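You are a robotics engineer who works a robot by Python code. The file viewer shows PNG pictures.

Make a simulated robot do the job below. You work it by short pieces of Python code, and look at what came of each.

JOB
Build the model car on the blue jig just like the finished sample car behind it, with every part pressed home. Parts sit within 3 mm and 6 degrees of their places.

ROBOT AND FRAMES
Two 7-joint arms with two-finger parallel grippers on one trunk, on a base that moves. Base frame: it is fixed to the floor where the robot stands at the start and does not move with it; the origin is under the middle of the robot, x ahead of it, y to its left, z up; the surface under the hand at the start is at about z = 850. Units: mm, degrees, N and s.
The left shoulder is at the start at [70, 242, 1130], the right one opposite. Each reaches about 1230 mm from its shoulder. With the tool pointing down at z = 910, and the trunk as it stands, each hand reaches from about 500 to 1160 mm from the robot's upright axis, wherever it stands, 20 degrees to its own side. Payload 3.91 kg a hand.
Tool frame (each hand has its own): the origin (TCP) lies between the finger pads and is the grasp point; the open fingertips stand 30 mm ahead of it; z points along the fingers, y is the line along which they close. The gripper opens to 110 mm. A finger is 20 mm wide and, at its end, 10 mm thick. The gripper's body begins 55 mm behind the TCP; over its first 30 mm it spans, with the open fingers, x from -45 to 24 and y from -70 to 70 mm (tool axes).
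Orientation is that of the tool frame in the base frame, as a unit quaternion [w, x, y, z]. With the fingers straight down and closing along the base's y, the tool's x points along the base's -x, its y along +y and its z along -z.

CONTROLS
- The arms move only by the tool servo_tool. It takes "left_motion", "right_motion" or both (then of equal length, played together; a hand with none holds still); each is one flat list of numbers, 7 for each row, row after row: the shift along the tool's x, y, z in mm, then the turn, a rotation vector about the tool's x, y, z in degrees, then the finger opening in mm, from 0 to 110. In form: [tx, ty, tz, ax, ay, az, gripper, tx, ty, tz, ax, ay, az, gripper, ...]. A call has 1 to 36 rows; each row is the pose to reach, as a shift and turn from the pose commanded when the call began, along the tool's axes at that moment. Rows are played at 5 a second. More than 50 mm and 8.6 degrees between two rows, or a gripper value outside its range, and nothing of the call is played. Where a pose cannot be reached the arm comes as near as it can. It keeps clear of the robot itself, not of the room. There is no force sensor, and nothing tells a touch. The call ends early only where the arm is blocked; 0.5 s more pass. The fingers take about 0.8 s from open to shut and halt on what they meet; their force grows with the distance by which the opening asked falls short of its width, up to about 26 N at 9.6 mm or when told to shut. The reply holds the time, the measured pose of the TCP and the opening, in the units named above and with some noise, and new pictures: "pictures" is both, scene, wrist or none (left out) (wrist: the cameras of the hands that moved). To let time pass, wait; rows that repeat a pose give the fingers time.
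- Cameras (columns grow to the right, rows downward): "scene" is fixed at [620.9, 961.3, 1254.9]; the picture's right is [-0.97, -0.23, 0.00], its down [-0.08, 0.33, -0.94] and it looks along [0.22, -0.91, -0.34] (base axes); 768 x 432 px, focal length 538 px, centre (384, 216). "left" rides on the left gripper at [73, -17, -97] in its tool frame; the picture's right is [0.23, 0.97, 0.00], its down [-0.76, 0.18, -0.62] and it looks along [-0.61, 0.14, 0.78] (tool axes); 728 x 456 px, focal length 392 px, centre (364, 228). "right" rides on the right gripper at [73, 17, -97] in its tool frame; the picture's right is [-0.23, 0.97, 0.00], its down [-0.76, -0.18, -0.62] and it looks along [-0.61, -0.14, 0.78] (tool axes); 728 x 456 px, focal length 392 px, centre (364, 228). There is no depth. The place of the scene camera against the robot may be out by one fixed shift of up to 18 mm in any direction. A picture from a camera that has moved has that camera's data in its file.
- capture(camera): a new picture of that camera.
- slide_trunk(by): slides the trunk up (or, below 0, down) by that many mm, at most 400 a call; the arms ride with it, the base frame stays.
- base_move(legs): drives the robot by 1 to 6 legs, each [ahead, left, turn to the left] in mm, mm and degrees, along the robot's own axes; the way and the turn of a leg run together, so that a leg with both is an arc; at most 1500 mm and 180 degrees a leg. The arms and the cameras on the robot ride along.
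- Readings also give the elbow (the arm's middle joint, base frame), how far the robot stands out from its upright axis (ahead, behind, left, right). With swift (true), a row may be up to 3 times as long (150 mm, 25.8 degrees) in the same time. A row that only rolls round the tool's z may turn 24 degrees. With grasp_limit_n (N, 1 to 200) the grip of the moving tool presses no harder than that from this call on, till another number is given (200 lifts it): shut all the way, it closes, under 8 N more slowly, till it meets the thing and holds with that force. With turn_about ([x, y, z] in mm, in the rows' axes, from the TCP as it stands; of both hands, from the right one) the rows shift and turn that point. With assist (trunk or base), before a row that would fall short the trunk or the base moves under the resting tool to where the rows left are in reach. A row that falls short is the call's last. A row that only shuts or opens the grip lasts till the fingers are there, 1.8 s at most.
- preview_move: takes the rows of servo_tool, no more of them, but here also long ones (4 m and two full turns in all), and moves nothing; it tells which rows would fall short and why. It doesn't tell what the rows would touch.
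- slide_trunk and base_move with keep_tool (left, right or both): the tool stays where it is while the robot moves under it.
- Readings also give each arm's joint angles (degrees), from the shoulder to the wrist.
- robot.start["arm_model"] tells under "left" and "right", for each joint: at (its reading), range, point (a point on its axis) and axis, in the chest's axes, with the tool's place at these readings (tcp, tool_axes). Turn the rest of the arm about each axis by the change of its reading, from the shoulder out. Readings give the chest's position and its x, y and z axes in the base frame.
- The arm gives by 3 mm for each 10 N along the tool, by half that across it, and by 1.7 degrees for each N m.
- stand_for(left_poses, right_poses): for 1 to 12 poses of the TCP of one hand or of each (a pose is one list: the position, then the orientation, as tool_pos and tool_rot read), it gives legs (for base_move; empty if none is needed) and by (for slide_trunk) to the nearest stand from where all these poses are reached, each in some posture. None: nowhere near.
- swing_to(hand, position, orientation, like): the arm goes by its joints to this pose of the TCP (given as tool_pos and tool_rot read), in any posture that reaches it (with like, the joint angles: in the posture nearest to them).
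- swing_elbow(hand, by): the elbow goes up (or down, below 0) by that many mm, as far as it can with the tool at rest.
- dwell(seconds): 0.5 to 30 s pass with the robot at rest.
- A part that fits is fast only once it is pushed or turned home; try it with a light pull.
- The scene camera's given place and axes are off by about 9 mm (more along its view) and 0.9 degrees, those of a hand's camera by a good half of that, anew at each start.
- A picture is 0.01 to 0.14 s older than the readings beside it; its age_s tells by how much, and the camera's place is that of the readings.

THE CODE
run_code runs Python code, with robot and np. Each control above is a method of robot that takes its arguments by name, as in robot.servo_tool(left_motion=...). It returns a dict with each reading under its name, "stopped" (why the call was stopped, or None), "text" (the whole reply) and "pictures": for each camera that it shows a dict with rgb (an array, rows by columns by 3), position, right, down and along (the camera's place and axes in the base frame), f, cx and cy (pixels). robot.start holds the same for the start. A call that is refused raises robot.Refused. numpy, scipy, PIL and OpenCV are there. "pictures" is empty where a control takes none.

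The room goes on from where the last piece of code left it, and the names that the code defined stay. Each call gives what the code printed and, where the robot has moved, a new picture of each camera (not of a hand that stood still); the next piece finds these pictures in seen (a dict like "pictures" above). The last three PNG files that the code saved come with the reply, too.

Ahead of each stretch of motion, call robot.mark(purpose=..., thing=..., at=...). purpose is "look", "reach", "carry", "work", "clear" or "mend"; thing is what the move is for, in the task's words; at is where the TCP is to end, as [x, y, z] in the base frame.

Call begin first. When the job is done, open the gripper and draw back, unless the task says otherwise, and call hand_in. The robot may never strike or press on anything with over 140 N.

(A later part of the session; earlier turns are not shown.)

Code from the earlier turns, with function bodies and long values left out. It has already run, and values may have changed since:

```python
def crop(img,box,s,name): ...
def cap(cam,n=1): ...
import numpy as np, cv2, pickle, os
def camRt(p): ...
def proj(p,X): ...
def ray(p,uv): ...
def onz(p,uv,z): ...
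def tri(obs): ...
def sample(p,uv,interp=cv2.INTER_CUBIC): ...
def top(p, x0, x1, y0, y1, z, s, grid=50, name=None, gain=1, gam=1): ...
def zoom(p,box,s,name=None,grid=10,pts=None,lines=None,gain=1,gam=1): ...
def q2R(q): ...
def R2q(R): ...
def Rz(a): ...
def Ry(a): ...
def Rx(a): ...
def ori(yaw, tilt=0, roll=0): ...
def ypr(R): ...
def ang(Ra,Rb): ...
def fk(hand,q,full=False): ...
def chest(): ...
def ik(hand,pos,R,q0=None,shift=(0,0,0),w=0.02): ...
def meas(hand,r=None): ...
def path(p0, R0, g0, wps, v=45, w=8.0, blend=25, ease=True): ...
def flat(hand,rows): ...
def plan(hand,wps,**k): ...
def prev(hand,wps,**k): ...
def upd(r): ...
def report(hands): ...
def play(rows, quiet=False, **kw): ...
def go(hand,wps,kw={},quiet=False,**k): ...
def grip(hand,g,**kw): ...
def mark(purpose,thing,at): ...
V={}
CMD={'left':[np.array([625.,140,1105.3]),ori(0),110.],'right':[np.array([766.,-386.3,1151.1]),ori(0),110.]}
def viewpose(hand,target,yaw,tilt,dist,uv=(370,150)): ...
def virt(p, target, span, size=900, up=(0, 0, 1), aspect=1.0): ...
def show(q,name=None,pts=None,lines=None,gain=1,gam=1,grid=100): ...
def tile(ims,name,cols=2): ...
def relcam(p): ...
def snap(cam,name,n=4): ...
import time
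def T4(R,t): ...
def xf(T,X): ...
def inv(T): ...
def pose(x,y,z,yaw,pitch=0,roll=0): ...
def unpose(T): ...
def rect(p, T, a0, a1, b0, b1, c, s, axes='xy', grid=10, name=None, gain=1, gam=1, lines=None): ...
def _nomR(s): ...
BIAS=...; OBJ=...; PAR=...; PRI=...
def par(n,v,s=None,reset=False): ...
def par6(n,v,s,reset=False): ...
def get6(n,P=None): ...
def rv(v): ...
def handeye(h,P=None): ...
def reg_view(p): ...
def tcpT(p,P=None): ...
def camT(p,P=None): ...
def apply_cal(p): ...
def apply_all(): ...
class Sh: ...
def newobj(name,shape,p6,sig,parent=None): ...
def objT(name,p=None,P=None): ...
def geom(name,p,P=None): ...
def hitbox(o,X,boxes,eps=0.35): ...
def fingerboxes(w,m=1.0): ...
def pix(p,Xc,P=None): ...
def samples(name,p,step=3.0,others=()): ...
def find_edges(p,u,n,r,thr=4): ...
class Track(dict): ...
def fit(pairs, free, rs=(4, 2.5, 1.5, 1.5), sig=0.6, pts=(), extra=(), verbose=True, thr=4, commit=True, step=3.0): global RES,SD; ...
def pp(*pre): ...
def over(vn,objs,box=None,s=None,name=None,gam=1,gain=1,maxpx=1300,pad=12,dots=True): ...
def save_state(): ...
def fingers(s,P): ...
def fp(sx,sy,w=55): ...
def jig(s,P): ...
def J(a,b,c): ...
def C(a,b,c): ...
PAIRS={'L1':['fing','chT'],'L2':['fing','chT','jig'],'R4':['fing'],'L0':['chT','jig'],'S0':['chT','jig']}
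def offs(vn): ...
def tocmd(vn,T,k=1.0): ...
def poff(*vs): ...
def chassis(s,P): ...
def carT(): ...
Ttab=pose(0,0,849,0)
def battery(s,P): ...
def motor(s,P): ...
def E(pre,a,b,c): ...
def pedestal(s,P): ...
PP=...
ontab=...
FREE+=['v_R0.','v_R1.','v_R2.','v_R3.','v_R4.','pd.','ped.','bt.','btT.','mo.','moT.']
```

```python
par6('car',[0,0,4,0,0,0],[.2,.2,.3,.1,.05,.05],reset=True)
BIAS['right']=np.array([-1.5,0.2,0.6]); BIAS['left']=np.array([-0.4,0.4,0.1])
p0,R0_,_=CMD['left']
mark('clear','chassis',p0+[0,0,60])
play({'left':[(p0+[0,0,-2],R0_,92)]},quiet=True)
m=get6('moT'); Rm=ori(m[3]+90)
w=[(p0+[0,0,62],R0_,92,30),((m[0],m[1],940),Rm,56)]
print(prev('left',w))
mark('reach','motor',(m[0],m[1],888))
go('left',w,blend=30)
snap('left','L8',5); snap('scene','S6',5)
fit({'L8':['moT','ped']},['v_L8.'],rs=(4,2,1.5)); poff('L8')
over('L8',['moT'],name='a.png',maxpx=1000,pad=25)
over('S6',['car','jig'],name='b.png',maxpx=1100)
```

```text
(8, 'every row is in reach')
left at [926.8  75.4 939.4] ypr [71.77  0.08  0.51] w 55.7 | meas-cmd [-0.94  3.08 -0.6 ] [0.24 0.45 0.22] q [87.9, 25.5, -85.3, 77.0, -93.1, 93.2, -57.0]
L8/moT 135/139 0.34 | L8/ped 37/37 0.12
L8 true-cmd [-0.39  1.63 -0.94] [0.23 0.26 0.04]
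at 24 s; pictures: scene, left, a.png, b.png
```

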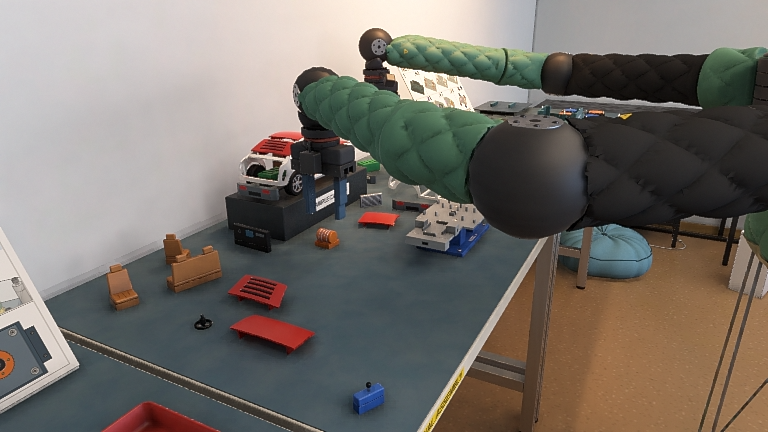

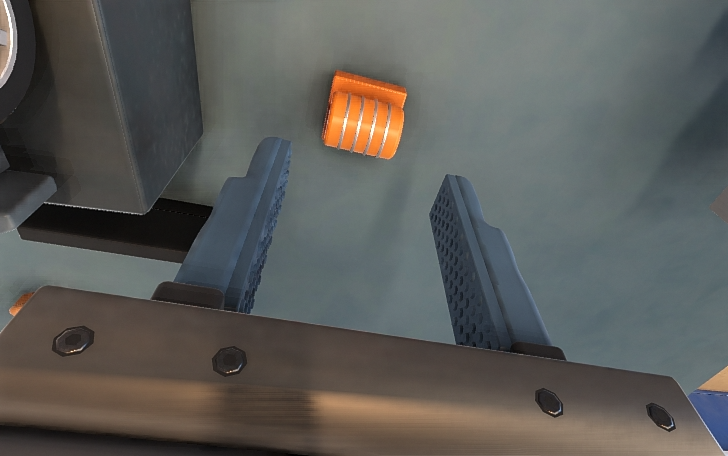

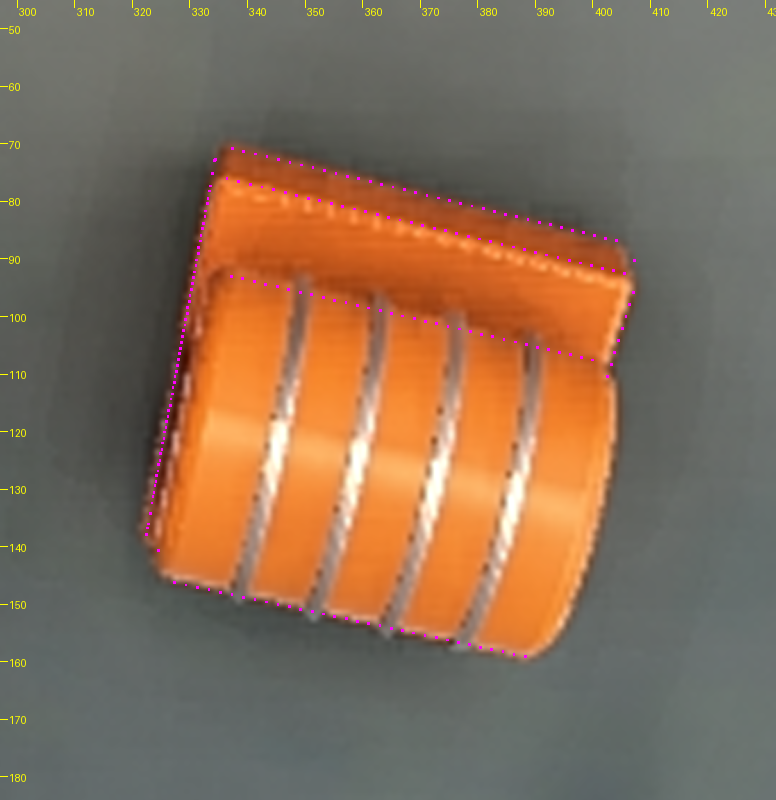

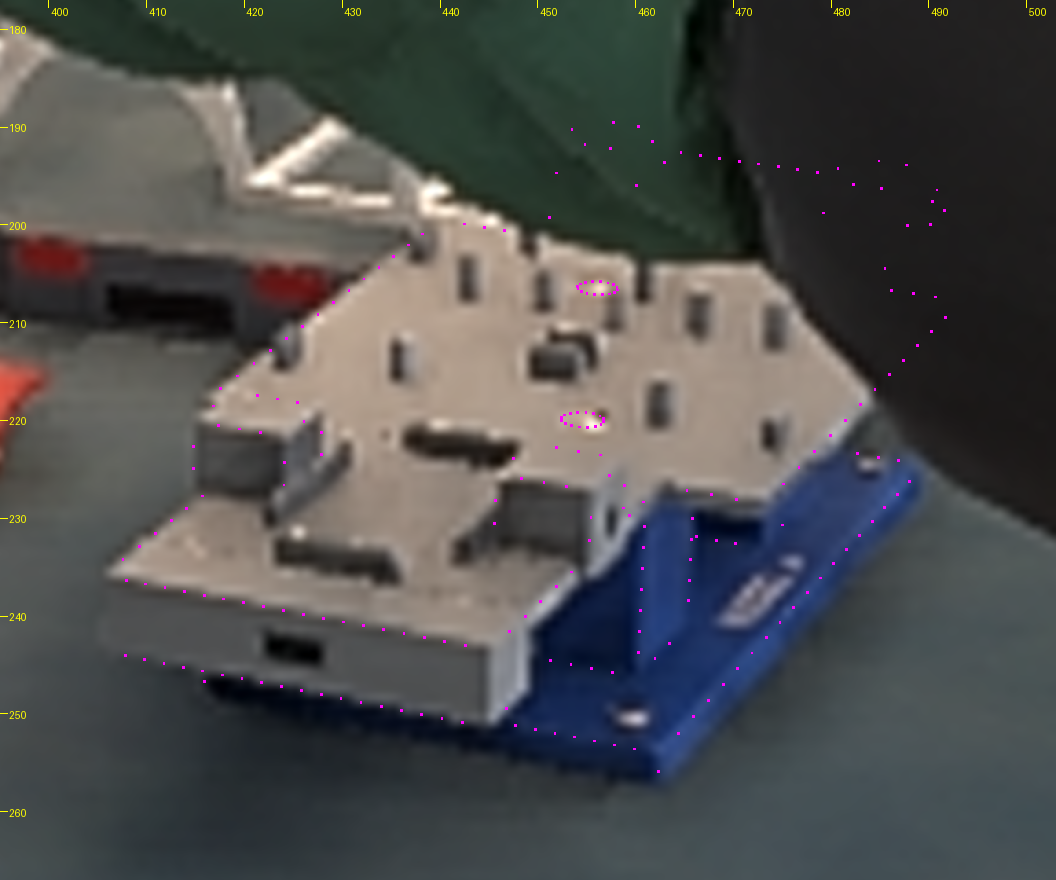

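```python
for k,v in dict(r1=3,r2=9,rw=.65,rr=12.1).items(): par('mo.'+k,v,.6)
PAR['mo.cl']=16
def motor(s,P):
    g=lambda k:P['mo.'+k]
    s.box(-g('l'),g('l'),-g('w'),g('w'),0,g('h')); s.cyl((-g('cl')+1.5,0,g('zc')),0,g('r'),2*g('cl')-3)
    for k in(.3,.55,.785,1.02,1.27):
        a,b=g('r')*np.cos(k),g('r')*np.sin(k); s.box(-g('cl'),g('cl'),-a,a,g('zc')-b,g('zc')+b,e='')
    if s.p['cam']!='scene' and np.linalg.norm(s.cam)<230:
        for x in(-g('r2'),-g('r1'),g('r1'),g('r2')):
            for d in(-1,1): s.circ((x+d*g('rw'),0,g('zc')),0,g('rr'),n=28)
OBJ['moT']['shape']=motor
PAIRS['L8']=['moT','ped']; FREE+=['v_L8.']
fit({k:PAIRS[k] for k in('L8','L0','R1','S3')},['mo.','moT.','v_L8.'],rs=(2,1.2,1.2),extra=ontab)
pp('mo.','moT.'); poff('L8')
over('L8',['moT'],name='a.png',maxpx=900,pad=25)
Tc=objT('chT')
tile([rect(V['L1'],Tc,55,130,-40,40,0,9,grid=5),rect(V['L0'],Tc,55,130,-40,40,0,9,grid=5),rect(V['L1'],Tc,55,130,-40,40,5,9,grid=5),rect(V['L0'],Tc,55,130,-40,40,5,9,grid=5)],'b.png')
tile([rect(V['L1'],Tc,-135,-60,-25,25,0,9,grid=5),rect(V['L3'],Tc,-135,-60,-25,25,0,9,grid=5),rect(V['L1'],Tc,-135,-60,-25,25,4,9,grid=5),rect(V['L3'],Tc,-135,-60,-25,25,4,9,grid=5)],'c.png')
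```

```text
L8/moT 255/263 0.24 | L8/ped 37/37 0.11 | L0/chT 237/243 0.14 | L0/jig 303/306 0.20 | L0/moT 37/39 0.29 | R1/ped 184/185 0.13 | R1/moT 81/81 0.12 | S3/moT 17/17 0.28
mo. l=17.00(0.06) w=15.93(0.11) h=7.55(0.16) r=12.02(0.05) zc=17.46(0.21) cl=15.51(2.00) r1=3.00(0.05) r2=8.99(0.05) rw=0.72(0.03) rr=12.25(0.11)
moT. x=927.71(0.11) y=72.08(0.15) z=849.31(0.14) a=-19.24(0.16) b=0.00(0.01) c=-0.00(0.01)
L8 true-cmd [-0.52  1.54 -0.9 ] [0.22 0.27 0.01]
at 24 s; pictures: a.png, b.png, c.png
```

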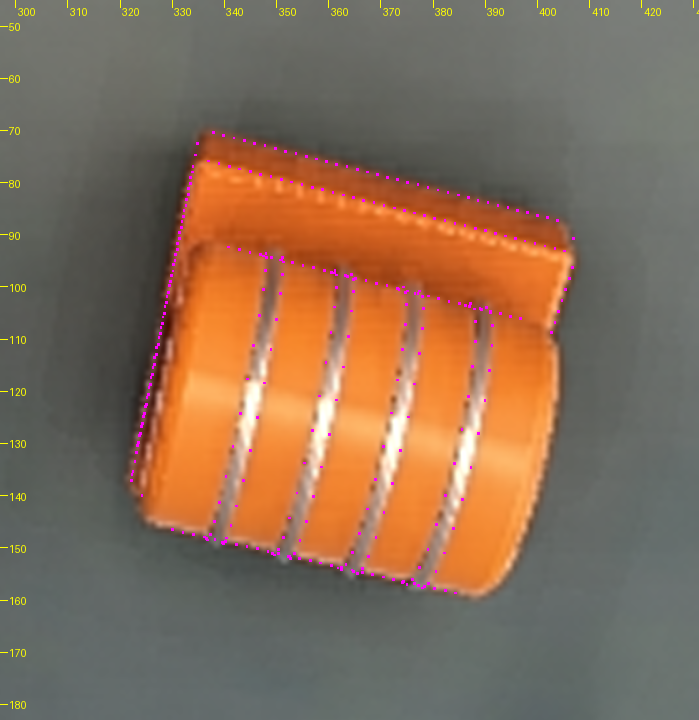

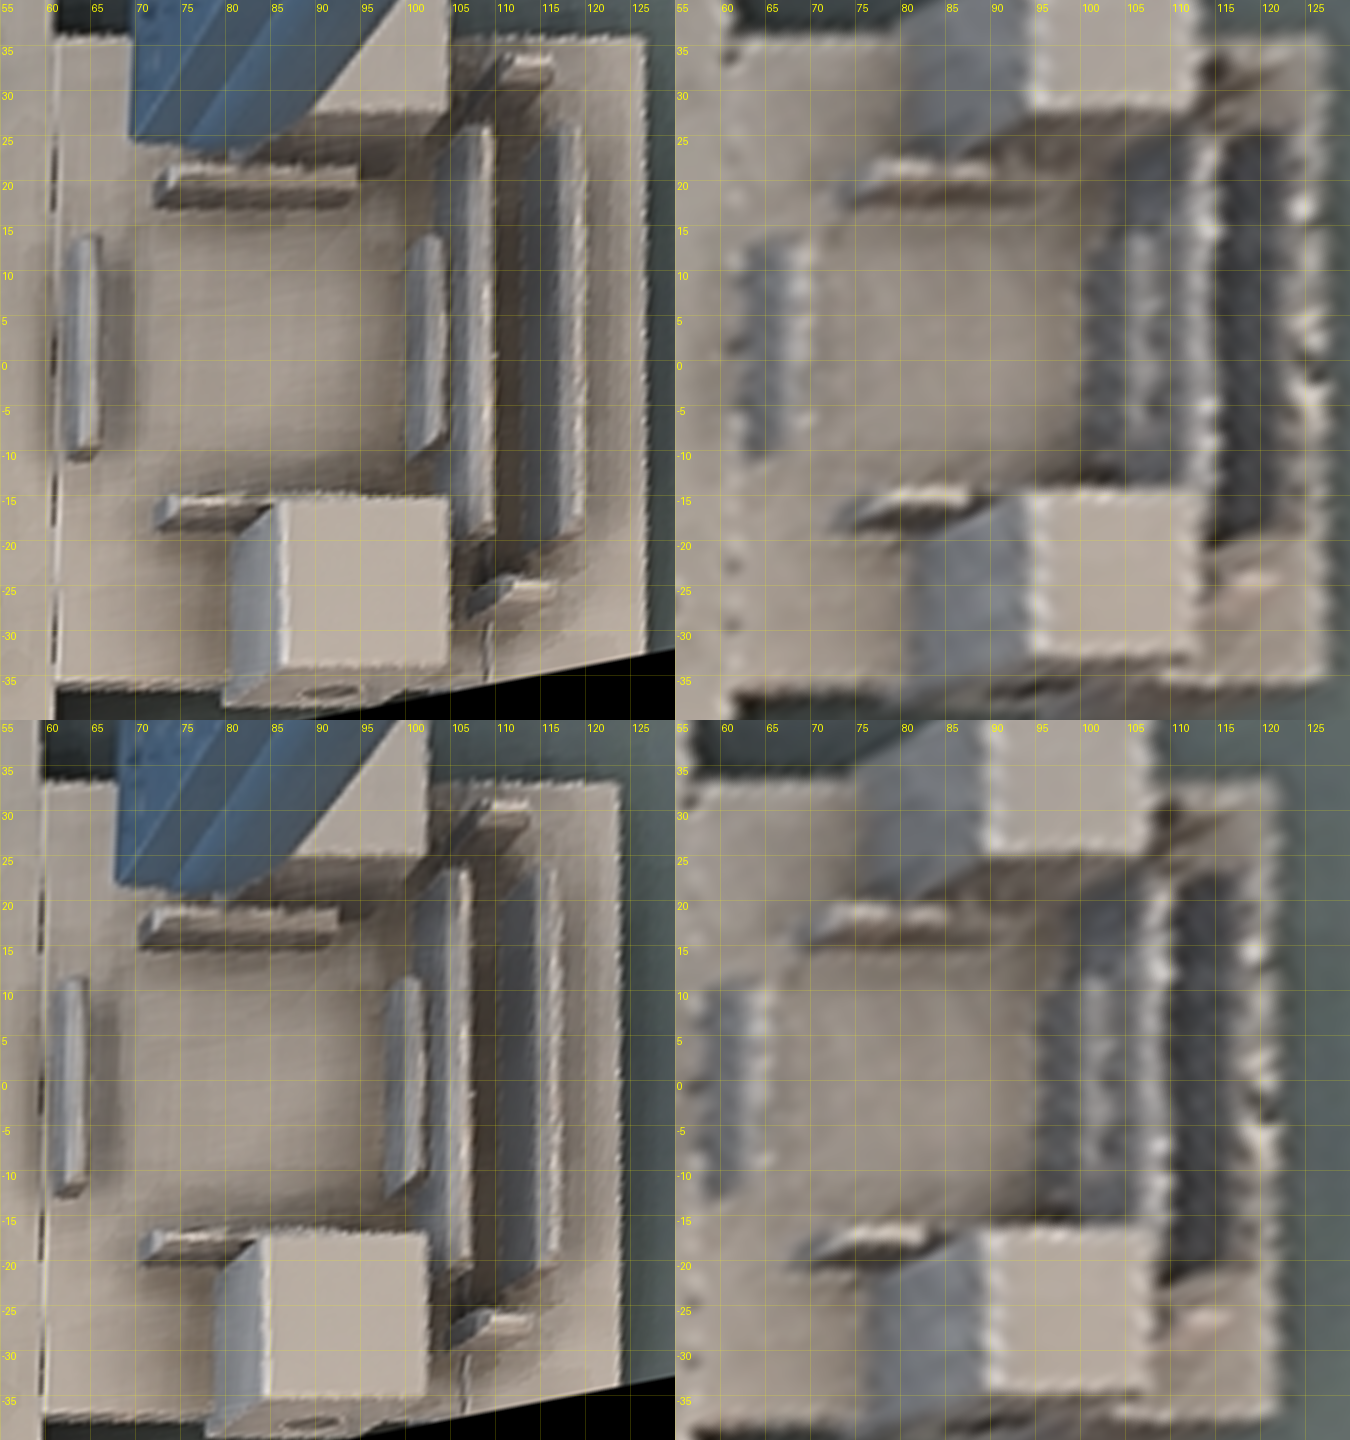

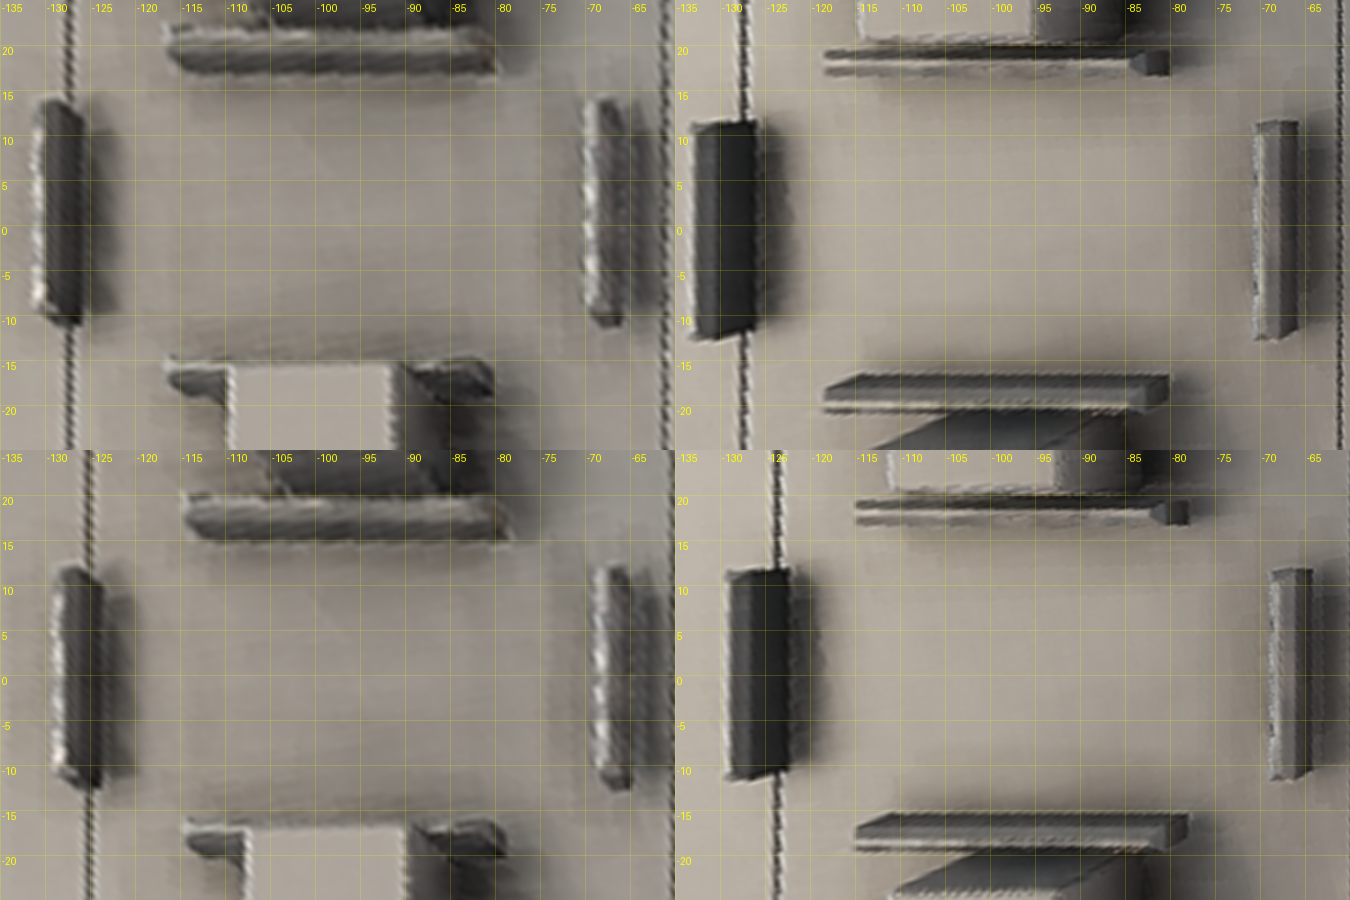

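```python
m=get6('moT')
p,R=tocmd('L8',T4(ori(m[3]+90),(m[0],m[1],849.4+39)))
mark('reach','motor',p)
go('left',[(p,R,46)],v=28)
snap('left','L9',3)
grip('left',0)
snap('left','L10',4)
fit({'L9':['moT','ped']},['v_L9.'],rs=(4,2,1.5)); poff('L9')
Th=inv(tcpT(V['L9']))@objT('moT'); print(np.round(unpose(Th),2))
def inhand(name,shape,Th,sig=(2,2,.3,2,.3,.3)):
    newobj(name,shape,unpose(Th),sig,'tool')
inhand('moH',motor,Th)
fit({'L10':['moH']},['moH.'],rs=(5,3,1.5,1.5)); pp('moH.')
over('L10',['moH'],name='a.png',maxpx=900,pad=25)
```

```text
left at [928.3  72.  889.4] ypr [ 7.088e+01  3.000e-02 -1.600e-01] w 46.3 | meas-cmd [0.07 1.46 0.1 ] [0.19 0.11 0.12] q [85.1, 25.3, -86.4, 76.7, -95.3, 89.9, -57.9]
left at [927.5  71.2 889.6] ypr [70.88 -0.2  -0.28] w 31.0 | meas-cmd [-0.73  0.66  0.3 ] [-0.06  0.07  0.12] q [85.0, 25.4, -86.3, 76.8, -95.2, 89.6, -58.0]
L9/moT 300/303 0.32 | L9/ped 25/25 0.18
L9 true-cmd [0.39 0.73 0.04] [0.07 0.12 0.29]
[  -0.54    1.25   40.03  -89.72   -0.19 -179.91]
L10/moH 253/257 0.29
moH. x=-1.34(0.09) y=0.16(0.08) z=39.68(0.16) a=-90.02(0.17) b=0.01(0.17) c=-180.03(0.24)
at 26 s; pictures: scene, left, a.png
```

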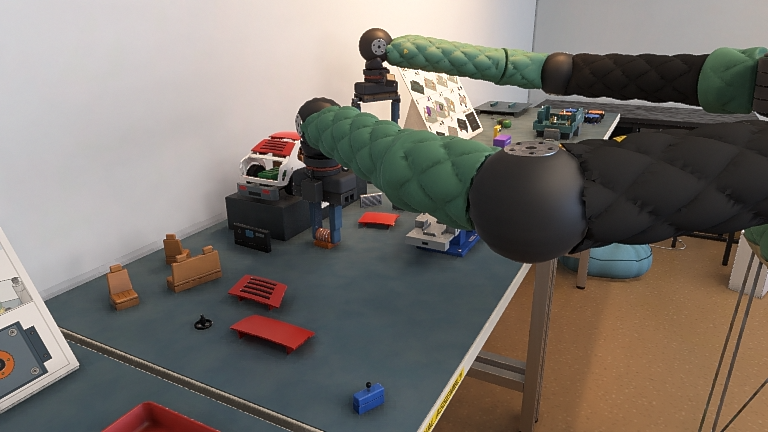

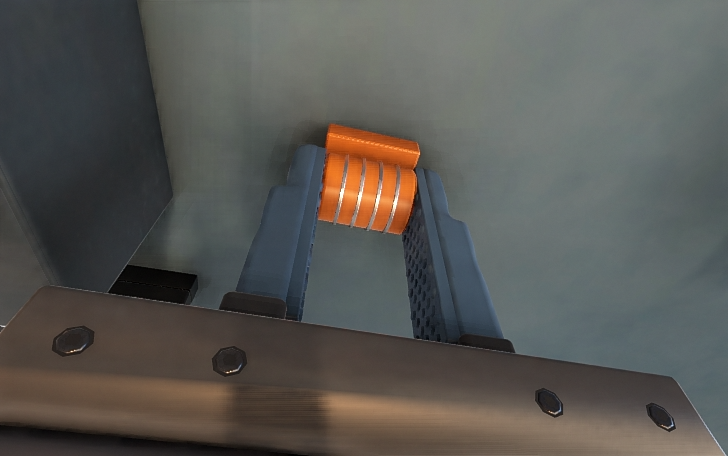

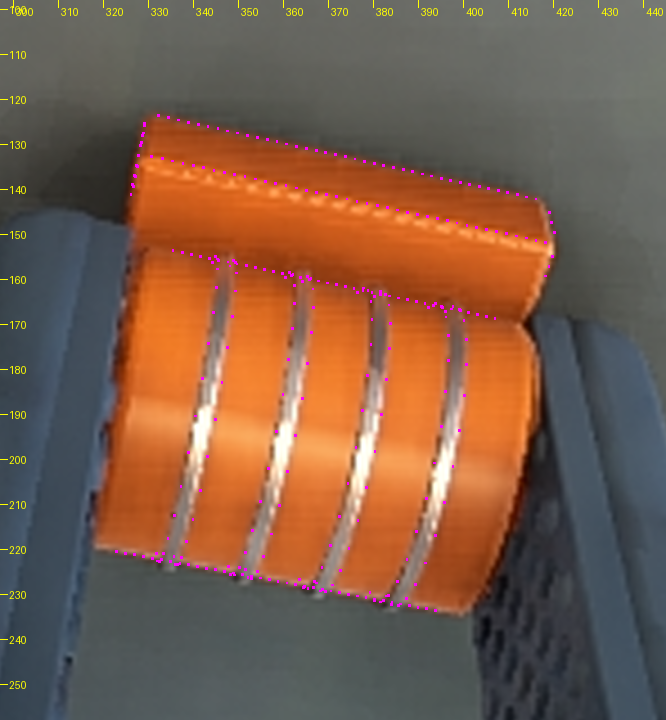

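```python
def target(hobj,Tslot):
    d=get6(hobj); return objT('car')@Tslot@inv(pose(*d))
SL={'motor':pose(82.3,0,0,0),'battery':pose(-97.3,0,0,0),'rad':pose(109.3,0,0,0)}
def bias_cmd(h,T): return T[:3,3]-BIAS[h],T[:3,:3]
Tt=target('moH',SL['motor']); p,R=bias_cmd('left',Tt); print(p,ypr(R))
p0,R0_,_=CMD['left']
w=[(p0+[-10,0,85],R0_,0,35),(p+[0,0,36],R,0),(p+[0,0,11],R,0,20)]
print(prev('left',w))
mark('carry','motor',p)
go('left',w,blend=25)
snap('left','L11',5)
fit({'L11':['moH']},['moH.'],rs=(2,1.5,1.5)); pp('moH.')
fit({'L11':['car','~moH']},['v_L11.'],rs=(5,3,1.5,1.5)); poff('L11'); pp('v_L11.')
def err(vn,hobj,Ts): 
    e=unpose(inv(objT('car')@Ts)@objT(hobj,V[vn])); print('part in slot frame',np.round(e,2)); return e
err('L11','moH',SL['motor'])
over('L11',['car','moH'],name='a.png',maxpx=1500)
```

```text
[676.8529968  -92.99123176 939.8282797 ] [-1.42399399e+01  3.13405621e-02  1.33527259e-02]
(16, 'every row is in reach')
left at [675.8 -93.2 952.2] ypr [-14.25  -0.13   0.1 ] w 31.0 | meas-cmd [-1.05 -0.21  1.37] [ 0.12  0.13 -0.01] q [87.3, 21.2, -85.0, 106.8, -91.8, 94.5, -108.7]
L11/moH 252/257 0.22
moH. x=-1.25(0.09) y=0.14(0.08) z=39.60(0.16) a=-90.49(0.17) b=-0.14(0.17) c=-180.12(0.23)
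L11/car 310/331 0.28
L11 true-cmd [-1.    0.1  -0.89] [ 0.12  0.16 -0.1 ]
v_L11. x=-0.00(0.06) y=0.14(0.05) z=-1.38(0.09) a=0.06(0.05) b=0.11(0.07) c=-0.11(0.02)
part in slot frame [ 0.41 -0.73 10.08  0.37  0.23 -0.28]
at 29 s; pictures: scene, left, a.png
```

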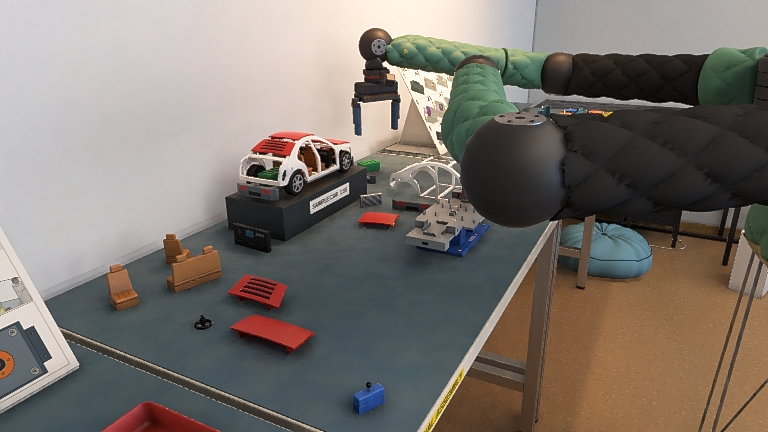

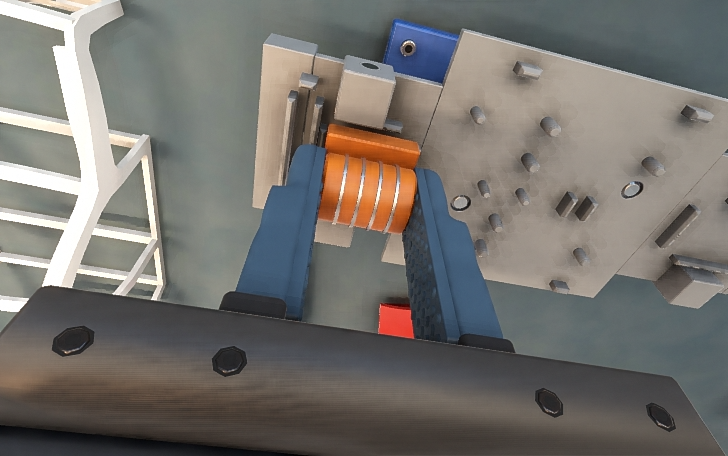

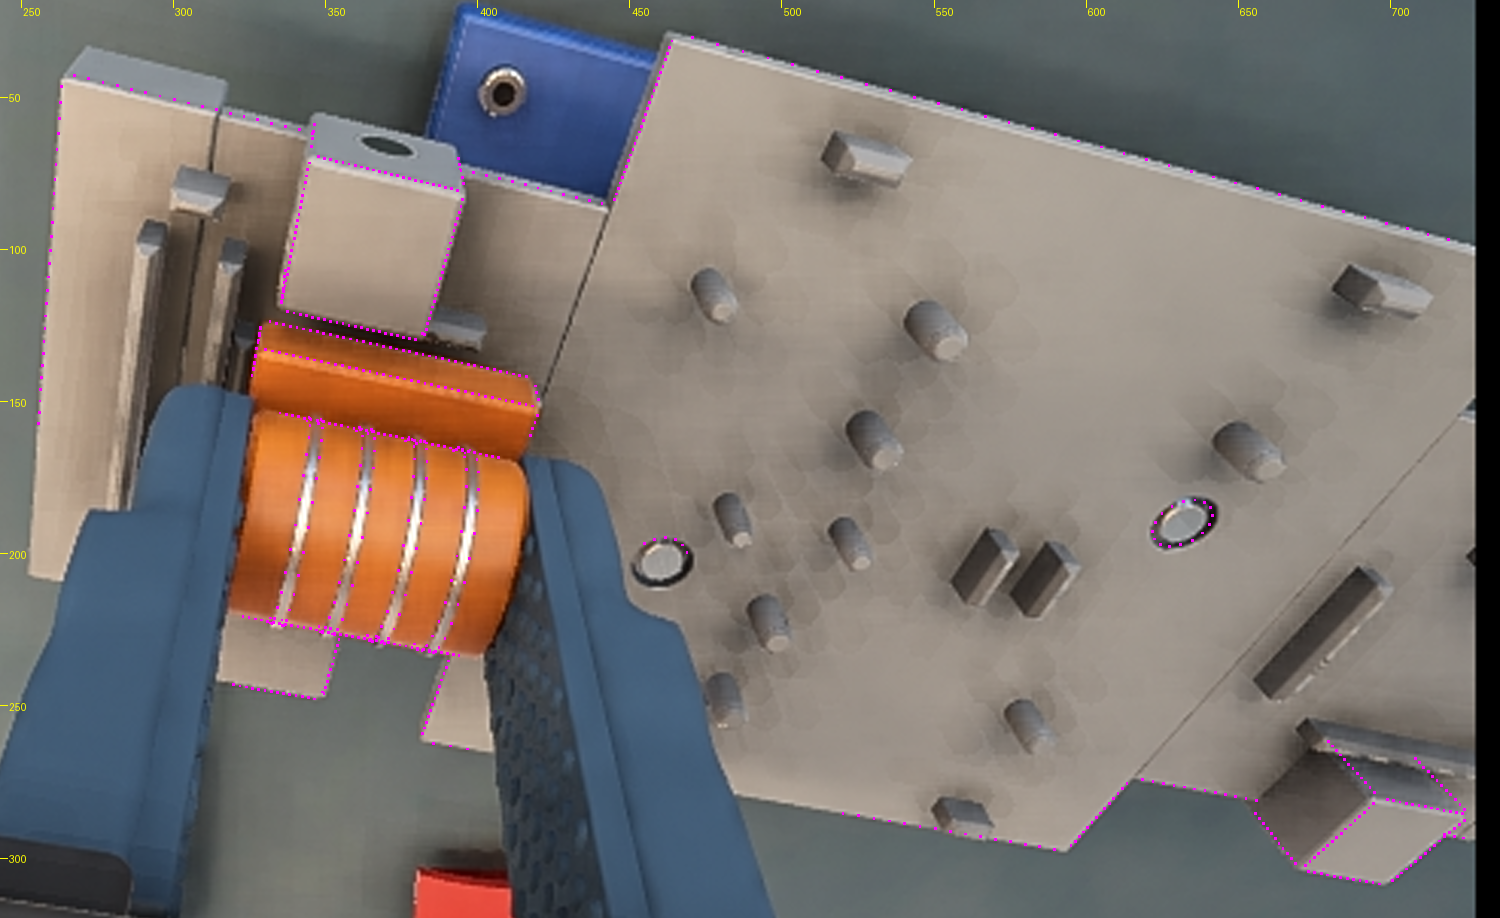

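```python
lib6=r'''
import math
def _rbox(s,x0,x1,y0,y1,z0,z1,b=0.4,e='tvb',inner=False,occ=True,skip=()):
    lo=(min(x0,x1),min(y0,y1),min(z0,z1)); hi=(max(x0,x1),max(y0,y1),max(z0,z1)); c=[float(v) for v in s.cam]
    for k in range(3):
        i,j=((1,2),(0,2),(0,1))[k]
        for si in(-1,1):
            for sj in(-1,1):
                kind='v' if k==2 else('t' if sj>0 else 'b')
                if kind not in e: continue
                if ('xyz'[i]+('+' if si>0 else '-')) in skip or ('xyz'[j]+('+' if sj>0 else '-')) in skip: continue
                a=hi[i] if si>0 else lo[i]; d=hi[j] if sj>0 else lo[j]
                di=(c[i]-a)*si; dj=(c[j]-d)*sj; n=math.hypot(di,dj)+1e-9; lab=''
                if (di>0)!=(dj>0): mi,mj=abs(dj)/n,abs(di)/n
                else:
                    mi=mj=.7071
                    if not(inner and di>0): lab='x'
                A=[0,0,0];A[i]=a+si*b*(mi-1);A[j]=d+sj*b*(mj-1);B=list(A);A[k]=lo[k]+b;B[k]=hi[k]-b
                s.line(tuple(A),tuple(B),lab)
    if occ: s.occ.append((lo[0],hi[0],lo[1],hi[1],lo[2],hi[2]))
Sh.rbox=_rbox
def _peg(s,x,y,r,h,z0=0,ch=.7):
    vx,vy=s.cam[0]-x,s.cam[1]-y; D=math.hypot(vx,vy)+1e-9; vx/=D;vy/=D
    for sg in(1,-1): s.line((x-sg*vy*r,y+sg*vx*r,z0),(x-sg*vy*r,y+sg*vx*r,z0+h-ch),'o')
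    for a in(-1.1,-.55,0,.55,1.1):
        c_,s_=math.cos(a),math.sin(a); ux,uy=vx*c_-vy*s_,vx*s_+vy*c_
        s.line((x+r*ux+.3*uy,y+r*uy-.3*ux,z0),(x+r*ux-.3*uy,y+r*uy+.3*ux,z0),'o')
        q=r-ch
        s.line((x-q*ux+.3*uy,y-q*uy-.3*ux,z0+h),(x-q*ux-.3*uy,y-q*uy+.3*ux,z0+h),'o')
Sh.peg=_peg
'''
open('lib6.py','w').write(lib6); exec(lib6)
src=open('lib5.py').read().replace("        if s.lab[i].startswith('o'):","        if s.lab[i]=='x': continue\n        if s.lab[i].startswith('o'):")
i0=src.index('def samples');i1=src.index('def find_edges'); exec(src[i0:i1]); open('lib5.py','w').write(src)
for k,v in dict(b=.5,dx=46,dy=30,dr=2,sx=16.7,sy0=16,sy1=32,sr=2.4,cx0=12,cx1=30,cr=1.7,bx=-33,by=26,br=2.4,ph=8,rh=5,rt=2.4,mc=82.3,ml=17.7,mw=16.7,bc=-97.3,bl=28.7,bw=16.7,rc=109.3,rl=3.6,rrh=8,hz=6,hrr=3).items(): par('ch.'+k,v,.2 if k in('b','rt') else 1.0,True)
par('ch.hs',9,1,True);par('ch.orr',4.45,.5,True);par('ch.ox',36,1,True);par('ch.oy',12,1,True);par('ch.my',56,1,True)
def chassis(s,P):
    g=lambda k:P['ch.'+k]
    mx,my,ny,xr,xf_,t,b=g('mx'),g('my'),g('ny'),g('xr'),g('xf'),g('t'),g('b'); el=g('el')
    s.rbox(-mx,mx,-my,my,-t,0,b,e='tb',skip=('x+','x-'))
    for sg in(1,-1):
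        s.rbox(-mx,mx,sg*(ny+2),sg*my,-t,0,b,e='tb',skip=('y+','y-'),occ=False)
    s.rbox(xr+el,-mx,-ny,ny,-t,0,b,e='tb',skip=('x+','x-')); s.rbox(mx,xf_-el,-ny,ny,-t,0,b,e='tb',skip=('x+','x-'))
    s.rbox(xr,xr+el,-ny,ny,-g('d'),0,b,skip=('x+',)); s.rbox(xf_-el,xf_,-ny,ny,-g('d'),0,b,skip=('x-',))
    for x in(g('hr'),g('hf')):
        for sg in(1,-1):
            s.rbox(x-g('hs'),x+g('hs'),sg*g('hi'),sg*g('ho'),-2,g('hh'),b,e='tv')
            s.circ((x,sg*g('ho'),g('hz')),1,g('hrr'),n=12)
    if s.p['cam']=='scene': return
    for sg in(1,-1):
        s.circ((sg*g('ox'),sg*g('oy'),0),2,g('orr'),n=16)
        s.peg(g('dx'),sg*g('dy'),g('dr'),g('ph')); s.peg(g('sx'),sg*g('sy0'),g('sr'),g('ph')); s.peg(g('sx'),sg*g('sy1'),g('sr'),g('ph')); s.peg(g('bx'),sg*g('by'),g('br'),g('ph'))
        for c,l,w,a1,a2 in((g('mc'),g('ml'),g('mw'),11,10.2),(g('bc'),g('bl'),g('bw'),11,17)):
            s.rbox(c+sg*l,c+sg*(l+g('rt')),-a1,a1,0,g('rh'),0,e='b',skip=('y+','y-')); s.rbox(c-a2,c+a2,sg*w,sg*(w+g('rt')),0,g('rh'),0,e='b',skip=('x+','x-'))
        s.rbox(g('rc')+sg*g('rl'),g('rc')+sg*(g('rl')+g('rt')),-21,21,0,g('rrh'),0,e='b',skip=('y+','y-'))
    s.peg(g('cx0'),0,g('cr'),g('ph')); s.peg(g('cx1'),0,g('cr'),g('ph'))
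for o in('chT','chH','car'): OBJ[o]['shape']=chassis
def jig(s,P):
    g=lambda k:P['jg.'+k]; h=g('h')
    s.rbox(-g('bx'),g('bx'),-g('by'),g('by'),-h,-h+g('t'),.6)
    for sg in(1,-1): s.rbox(sg*g('x0'),sg*g('x1'),-g('y'),g('y'),-h+g('t')-.6,0,.6,e='tv',inner=s.p['cam']=='scene')
    if s.p['cam']!='scene':
        for a in(1,-1):
            for b in(1,-1): s.circ((a*g('sx'),b*g('sy'),-h+g('t')+g('sh')),2,g('sr'),n=12)
par('jg.sh',1.5,1);par('jg.sr',1.6,.5)
OBJ['jig']['shape']=jig
for vn,uv in(('L11',(408.5,48.3)),('L2',(680.5,202.5)),('L0',(266,83.3))): print(np.round(xf(inv(objT('jig')),onz(V[vn],uv,849.5+8.5)),2))
over('L11',['car','jig','~moH'],name='a.png',maxpx=1500)
over('L1',['chT'],name='b.png',maxpx=1500)
```

```text
[ 70.82 -35.99 -38.25]
[-69.76 -36.5  -38.25]
[-70.63 -35.72 -38.25]
at 29 s; pictures: a.png, b.png
```

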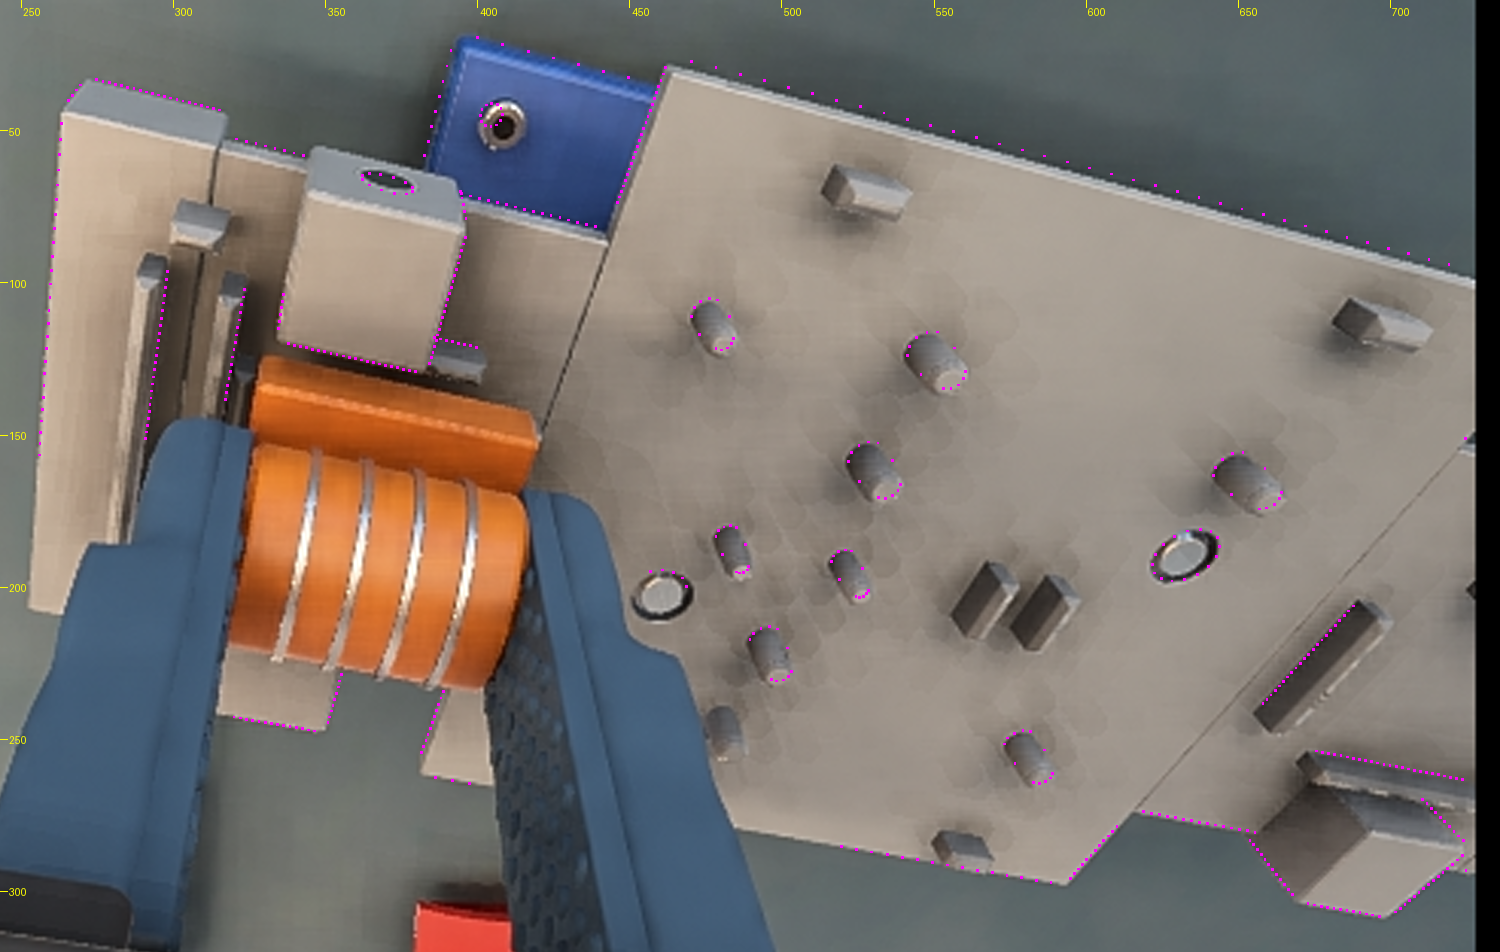

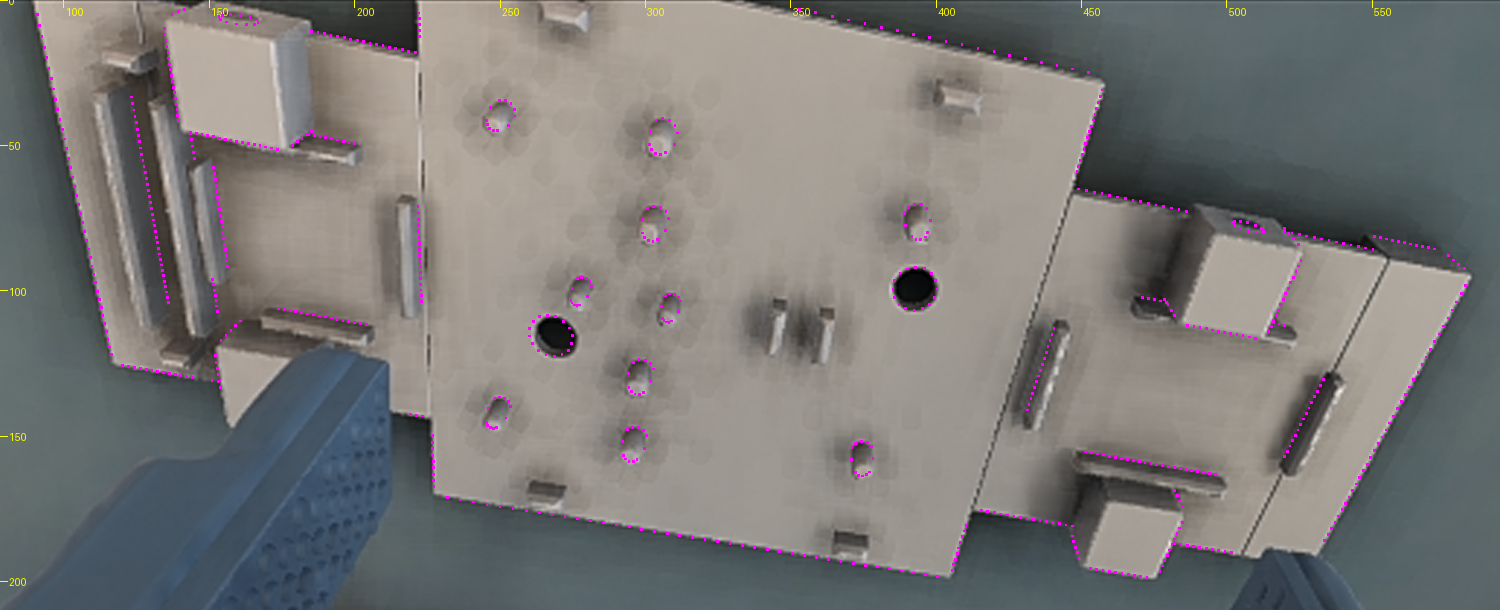

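```python
import inspect
par('ch.mo',0,1,True); par('ch.t',3.5,1,True); par('jg.sx',70.5,1,True); par('jg.sy',36,1,True); par('ch.d',14,1,True)
chsrc=r'''
def chassis(s,P):
    g=lambda k:P['ch.'+k]
    my,ny,xr,xf_,t,b=g('my'),g('ny'),g('xr'),g('xf'),g('t'),g('b'); el=g('el'); m0,m1=g('mo')-g('mx'),g('mo')+g('mx')
    s.rbox(m0,m1,-my,my,-t,0,b,e='tb',skip=('x+','x-'))
    for sg in(1,-1):
        s.rbox(m0,m1,sg*(ny+2),sg*my,-t,0,b,e='tb',skip=('y+','y-'),occ=False)
    s.rbox(xr+el,m0,-ny,ny,-t,0,b,e='tb',skip=('x+','x-')); s.rbox(m1,xf_-el,-ny,ny,-t,0,b,e='tb',skip=('x+','x-'))
    s.rbox(xr,xr+el,-ny,ny,-g('d'),0,b,skip=('x+',)); s.rbox(xf_-el,xf_,-ny,ny,-g('d'),0,b,skip=('x-',))
    for x in(g('hr'),g('hf')):
        for sg in(1,-1):
            s.rbox(x-g('hs'),x+g('hs'),sg*g('hi'),sg*g('ho'),-2,g('hh'),b,e='tv')
            s.circ((x,sg*g('ho'),g('hz')),1,g('hrr'),n=12)
    if s.p['cam']=='scene': return
    for sg in(1,-1):
        s.circ((sg*g('ox'),sg*g('oy'),0),2,g('orr'),n=16)
        s.peg(g('dx'),sg*g('dy'),g('dr'),g('ph')); s.peg(g('sx'),sg*g('sy0'),g('sr'),g('ph')); s.peg(g('sx'),sg*g('sy1'),g('sr'),g('ph')); s.peg(g('bx'),sg*g('by'),g('br'),g('ph'))
        for c,l,w,a1,a2 in((g('mc'),g('ml'),g('mw'),11,10.2),(g('bc'),g('bl'),g('bw'),11,17)):
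            s.rbox(c+sg*l,c+sg*(l+g('rt')),-a1,a1,0,g('rh'),0,e='b',skip=('y+','y-')); s.rbox(c-a2,c+a2,sg*w,sg*(w+g('rt')),0,g('rh'),0,e='b',skip=('x+','x-'))
        s.rbox(g('rc')+sg*g('rl'),g('rc')+sg*(g('rl')+g('rt')),-21,21,0,g('rrh'),0,e='b',skip=('y+','y-'))
    s.peg(g('cx0'),0,g('cr'),g('ph')); s.peg(g('cx1'),0,g('cr'),g('ph'))
'''
exec(chsrc)
for o in('chT','chH','car'): OBJ[o]['shape']=chassis
PAIRS['L11']=['car','jig','~moH']; PAIRS['S6']=['car','jig']; PAIRS['L4']=['chH']
par6('chH',[94.5,.3,20.8,.1,-.15,-180],[3,3,3,2,2,2],reset=True)
V['S6']['mask']=[[(395,170),(395,183),(420,188),(445,199),(460,203),(473,203),(480,214),(492,227),(510,235),(510,170)]]
FREE+=['v_L11.','car.','chH.']
par6('car',[0,0,3.5,0,0,0],[.2,.2,1,.15,.1,.1],reset=True)
seat=[lambda P:np.array([(P['car.z']-P['ch.t'])/.2])]
t0=time.time()
fit(PAIRS,FREE,rs=(3,1.5,1.2),extra=ontab+seat); print(time.time()-t0)
pp('he_left.','he_right.','fg.','ch.','jg.','jig.','car.','tz'); poff('L1','L2','L3','L8','L11')
SL['motor']=pose(PAR['ch.mc'],0,0,0)
fit({'L11':['moH']},['moH.'],rs=(1.5,1.5)); pp('moH.')
e=err('L11','moH',SL['motor'])
over('L11',['car','jig','~moH'],name='a.png',maxpx=1500)
```

```text
L1/fing 201/203 0.21 | L1/chT 577/592 0.12 | L2/fing 192/200 0.17 | L2/chT 265/275 0.08 | L2/jig 50/50 0.09 | R4/fing 208/210 0.13 | R4/btT 129/131 0.20 | L0/chT 379/385 0.16 | L0/jig 201/205 0.17 | L0/moT 38/39 0.20 | S0/chT 134/140 0.14 | S0/jig 98/98 0.13 | S0/ped 137/137 0.25 | S0/btT 12/12 0.28 | L3/fing 179/183 0.20 | L3/chT 319/325 0.10 | L3/jig 9/9 0.08 | R0/btT 64/64 0.08 | R0/ped 56/56 0.09 | R1/ped 184/185 0.12 | R1/moT 81/81 0.12 | R2/ped 72/72 0.11 | R3/btT 97/104 0.09 | S3/moT 19/19 0.21 | L8/moT 256/262 0.20 | L8/ped 37/37 0.08 | L11/car 428/437 0.10 | L11/jig 27/27 0.07 | S6/car 52/56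 0.24 | S6/jig 35/35 0.09 | L4/chH 285/286 0.10
16.052233457565308
he_left. x=2.92(0.22) y=-1.10(0.16) z=1.85(0.50) a=0.06(0.04) b=-0.41(0.05) c=-0.06(0.05)
he_right. x=-6.79(0.20) y=0.99(0.23) z=6.01(0.49) a=0.25(0.06) b=-0.02(0.07) c=0.31(0.07)
fg. dw=0.47(0.12) x=9.75(0.05) z=29.88(0.45) x2=9.73(0.05) bx=23.05(1.34) bz=-55.40(1.10)
ch. mx=61.04(0.09) my=55.46(0.08) ny=36.00(0.06) xr=-144.73(0.22) xf=127.35(0.19) t=4.09(0.16) el=18.01(3.00) d=14.86(0.21) hr=-93.86(0.15) hf=89.93(0.14) hs=8.98(0.04) hh=13.79(0.08) ho=37.98(0.07) hi=20.15(0.05) ox=35.47(0.09) oy=12.04(0.05) orr=4.39(0.03) b=0.63(0.11) dx=46.46(0.12) dy=29.96(0.09) dr=1.90(0.06) sx=17.43(0.10) sy0=15.97(0.08) sy1=31.96(0.09) sr=2.40(0.05) cx0=12.45(0.13) cx1=30.47(0.14) cr=1.91(0.06) bx=-32.50(0.09) by=25.95(0.07) br=2.38(0.04) ph=8.30(0.15) rh=5.00(1.00) rt=2.65(0.09) mc=82.57(0.18) ml=17.76(0.13) mw=16.56(0.10) bc=-96.52(0.16) bl=28.63(0.07) bw=16.52(0.04) rc=109.74(0.17) rl=3.54(0.07) rrh=8.00(1.00) hz=4.00(0.20) hrr=2.73(0.09) mo=0.47(0.07)
jg. bx=80.11(0.14) by=45.05(0.14) h=47.13(0.23) t=7.13(0.30) x0=21.74(0.13) x1=49.20(0.15) y=29.52(0.15) sx=70.85(0.15) sy=35.59(0.14) pr=3.20(4.00) ph=4.00(4.00) sh=0.71(0.28) sr=1.61(0.06)
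jig. x=698.19(0.30) y=-13.15(0.31) z=896.90(0.59) a=-104.23(0.09) b=-0.00(0.01) c=0.00(0.01)
car. x=-0.16(0.14) y=0.03(0.13) z=4.11(0.21) a=0.10(0.08) b=-0.01(0.07) c=0.07(0.08)
tz =849.65(0.58)
L1 true-cmd [-0.41  0.4   0.44] [ 0.09  0.04 -0.17]
L2 true-cmd [-0.3   0.56  0.59] [0.27 0.25 0.03]
L3 true-cmd [-0.1   0.95  0.43] [ 0.13 -0.01  0.04]
L8 true-cmd [-0.79  1.81 -0.57] [0.21 0.31 0.12]
L11 true-cmd [-1.12 -0.14 -0.06] [ 0.02  0.16 -0.02]
L11/moH 251/257 0.22
moH. x=-1.32(0.09) y=0.22(0.08) z=39.82(0.16) a=-90.52(0.17) b=-0.33(0.18) c=-180.11(0.23)
part in slot frame [ 0.42 -1.04  9.93  0.38  0.33 -0.31]
at 29 s; pictures: a.png
```

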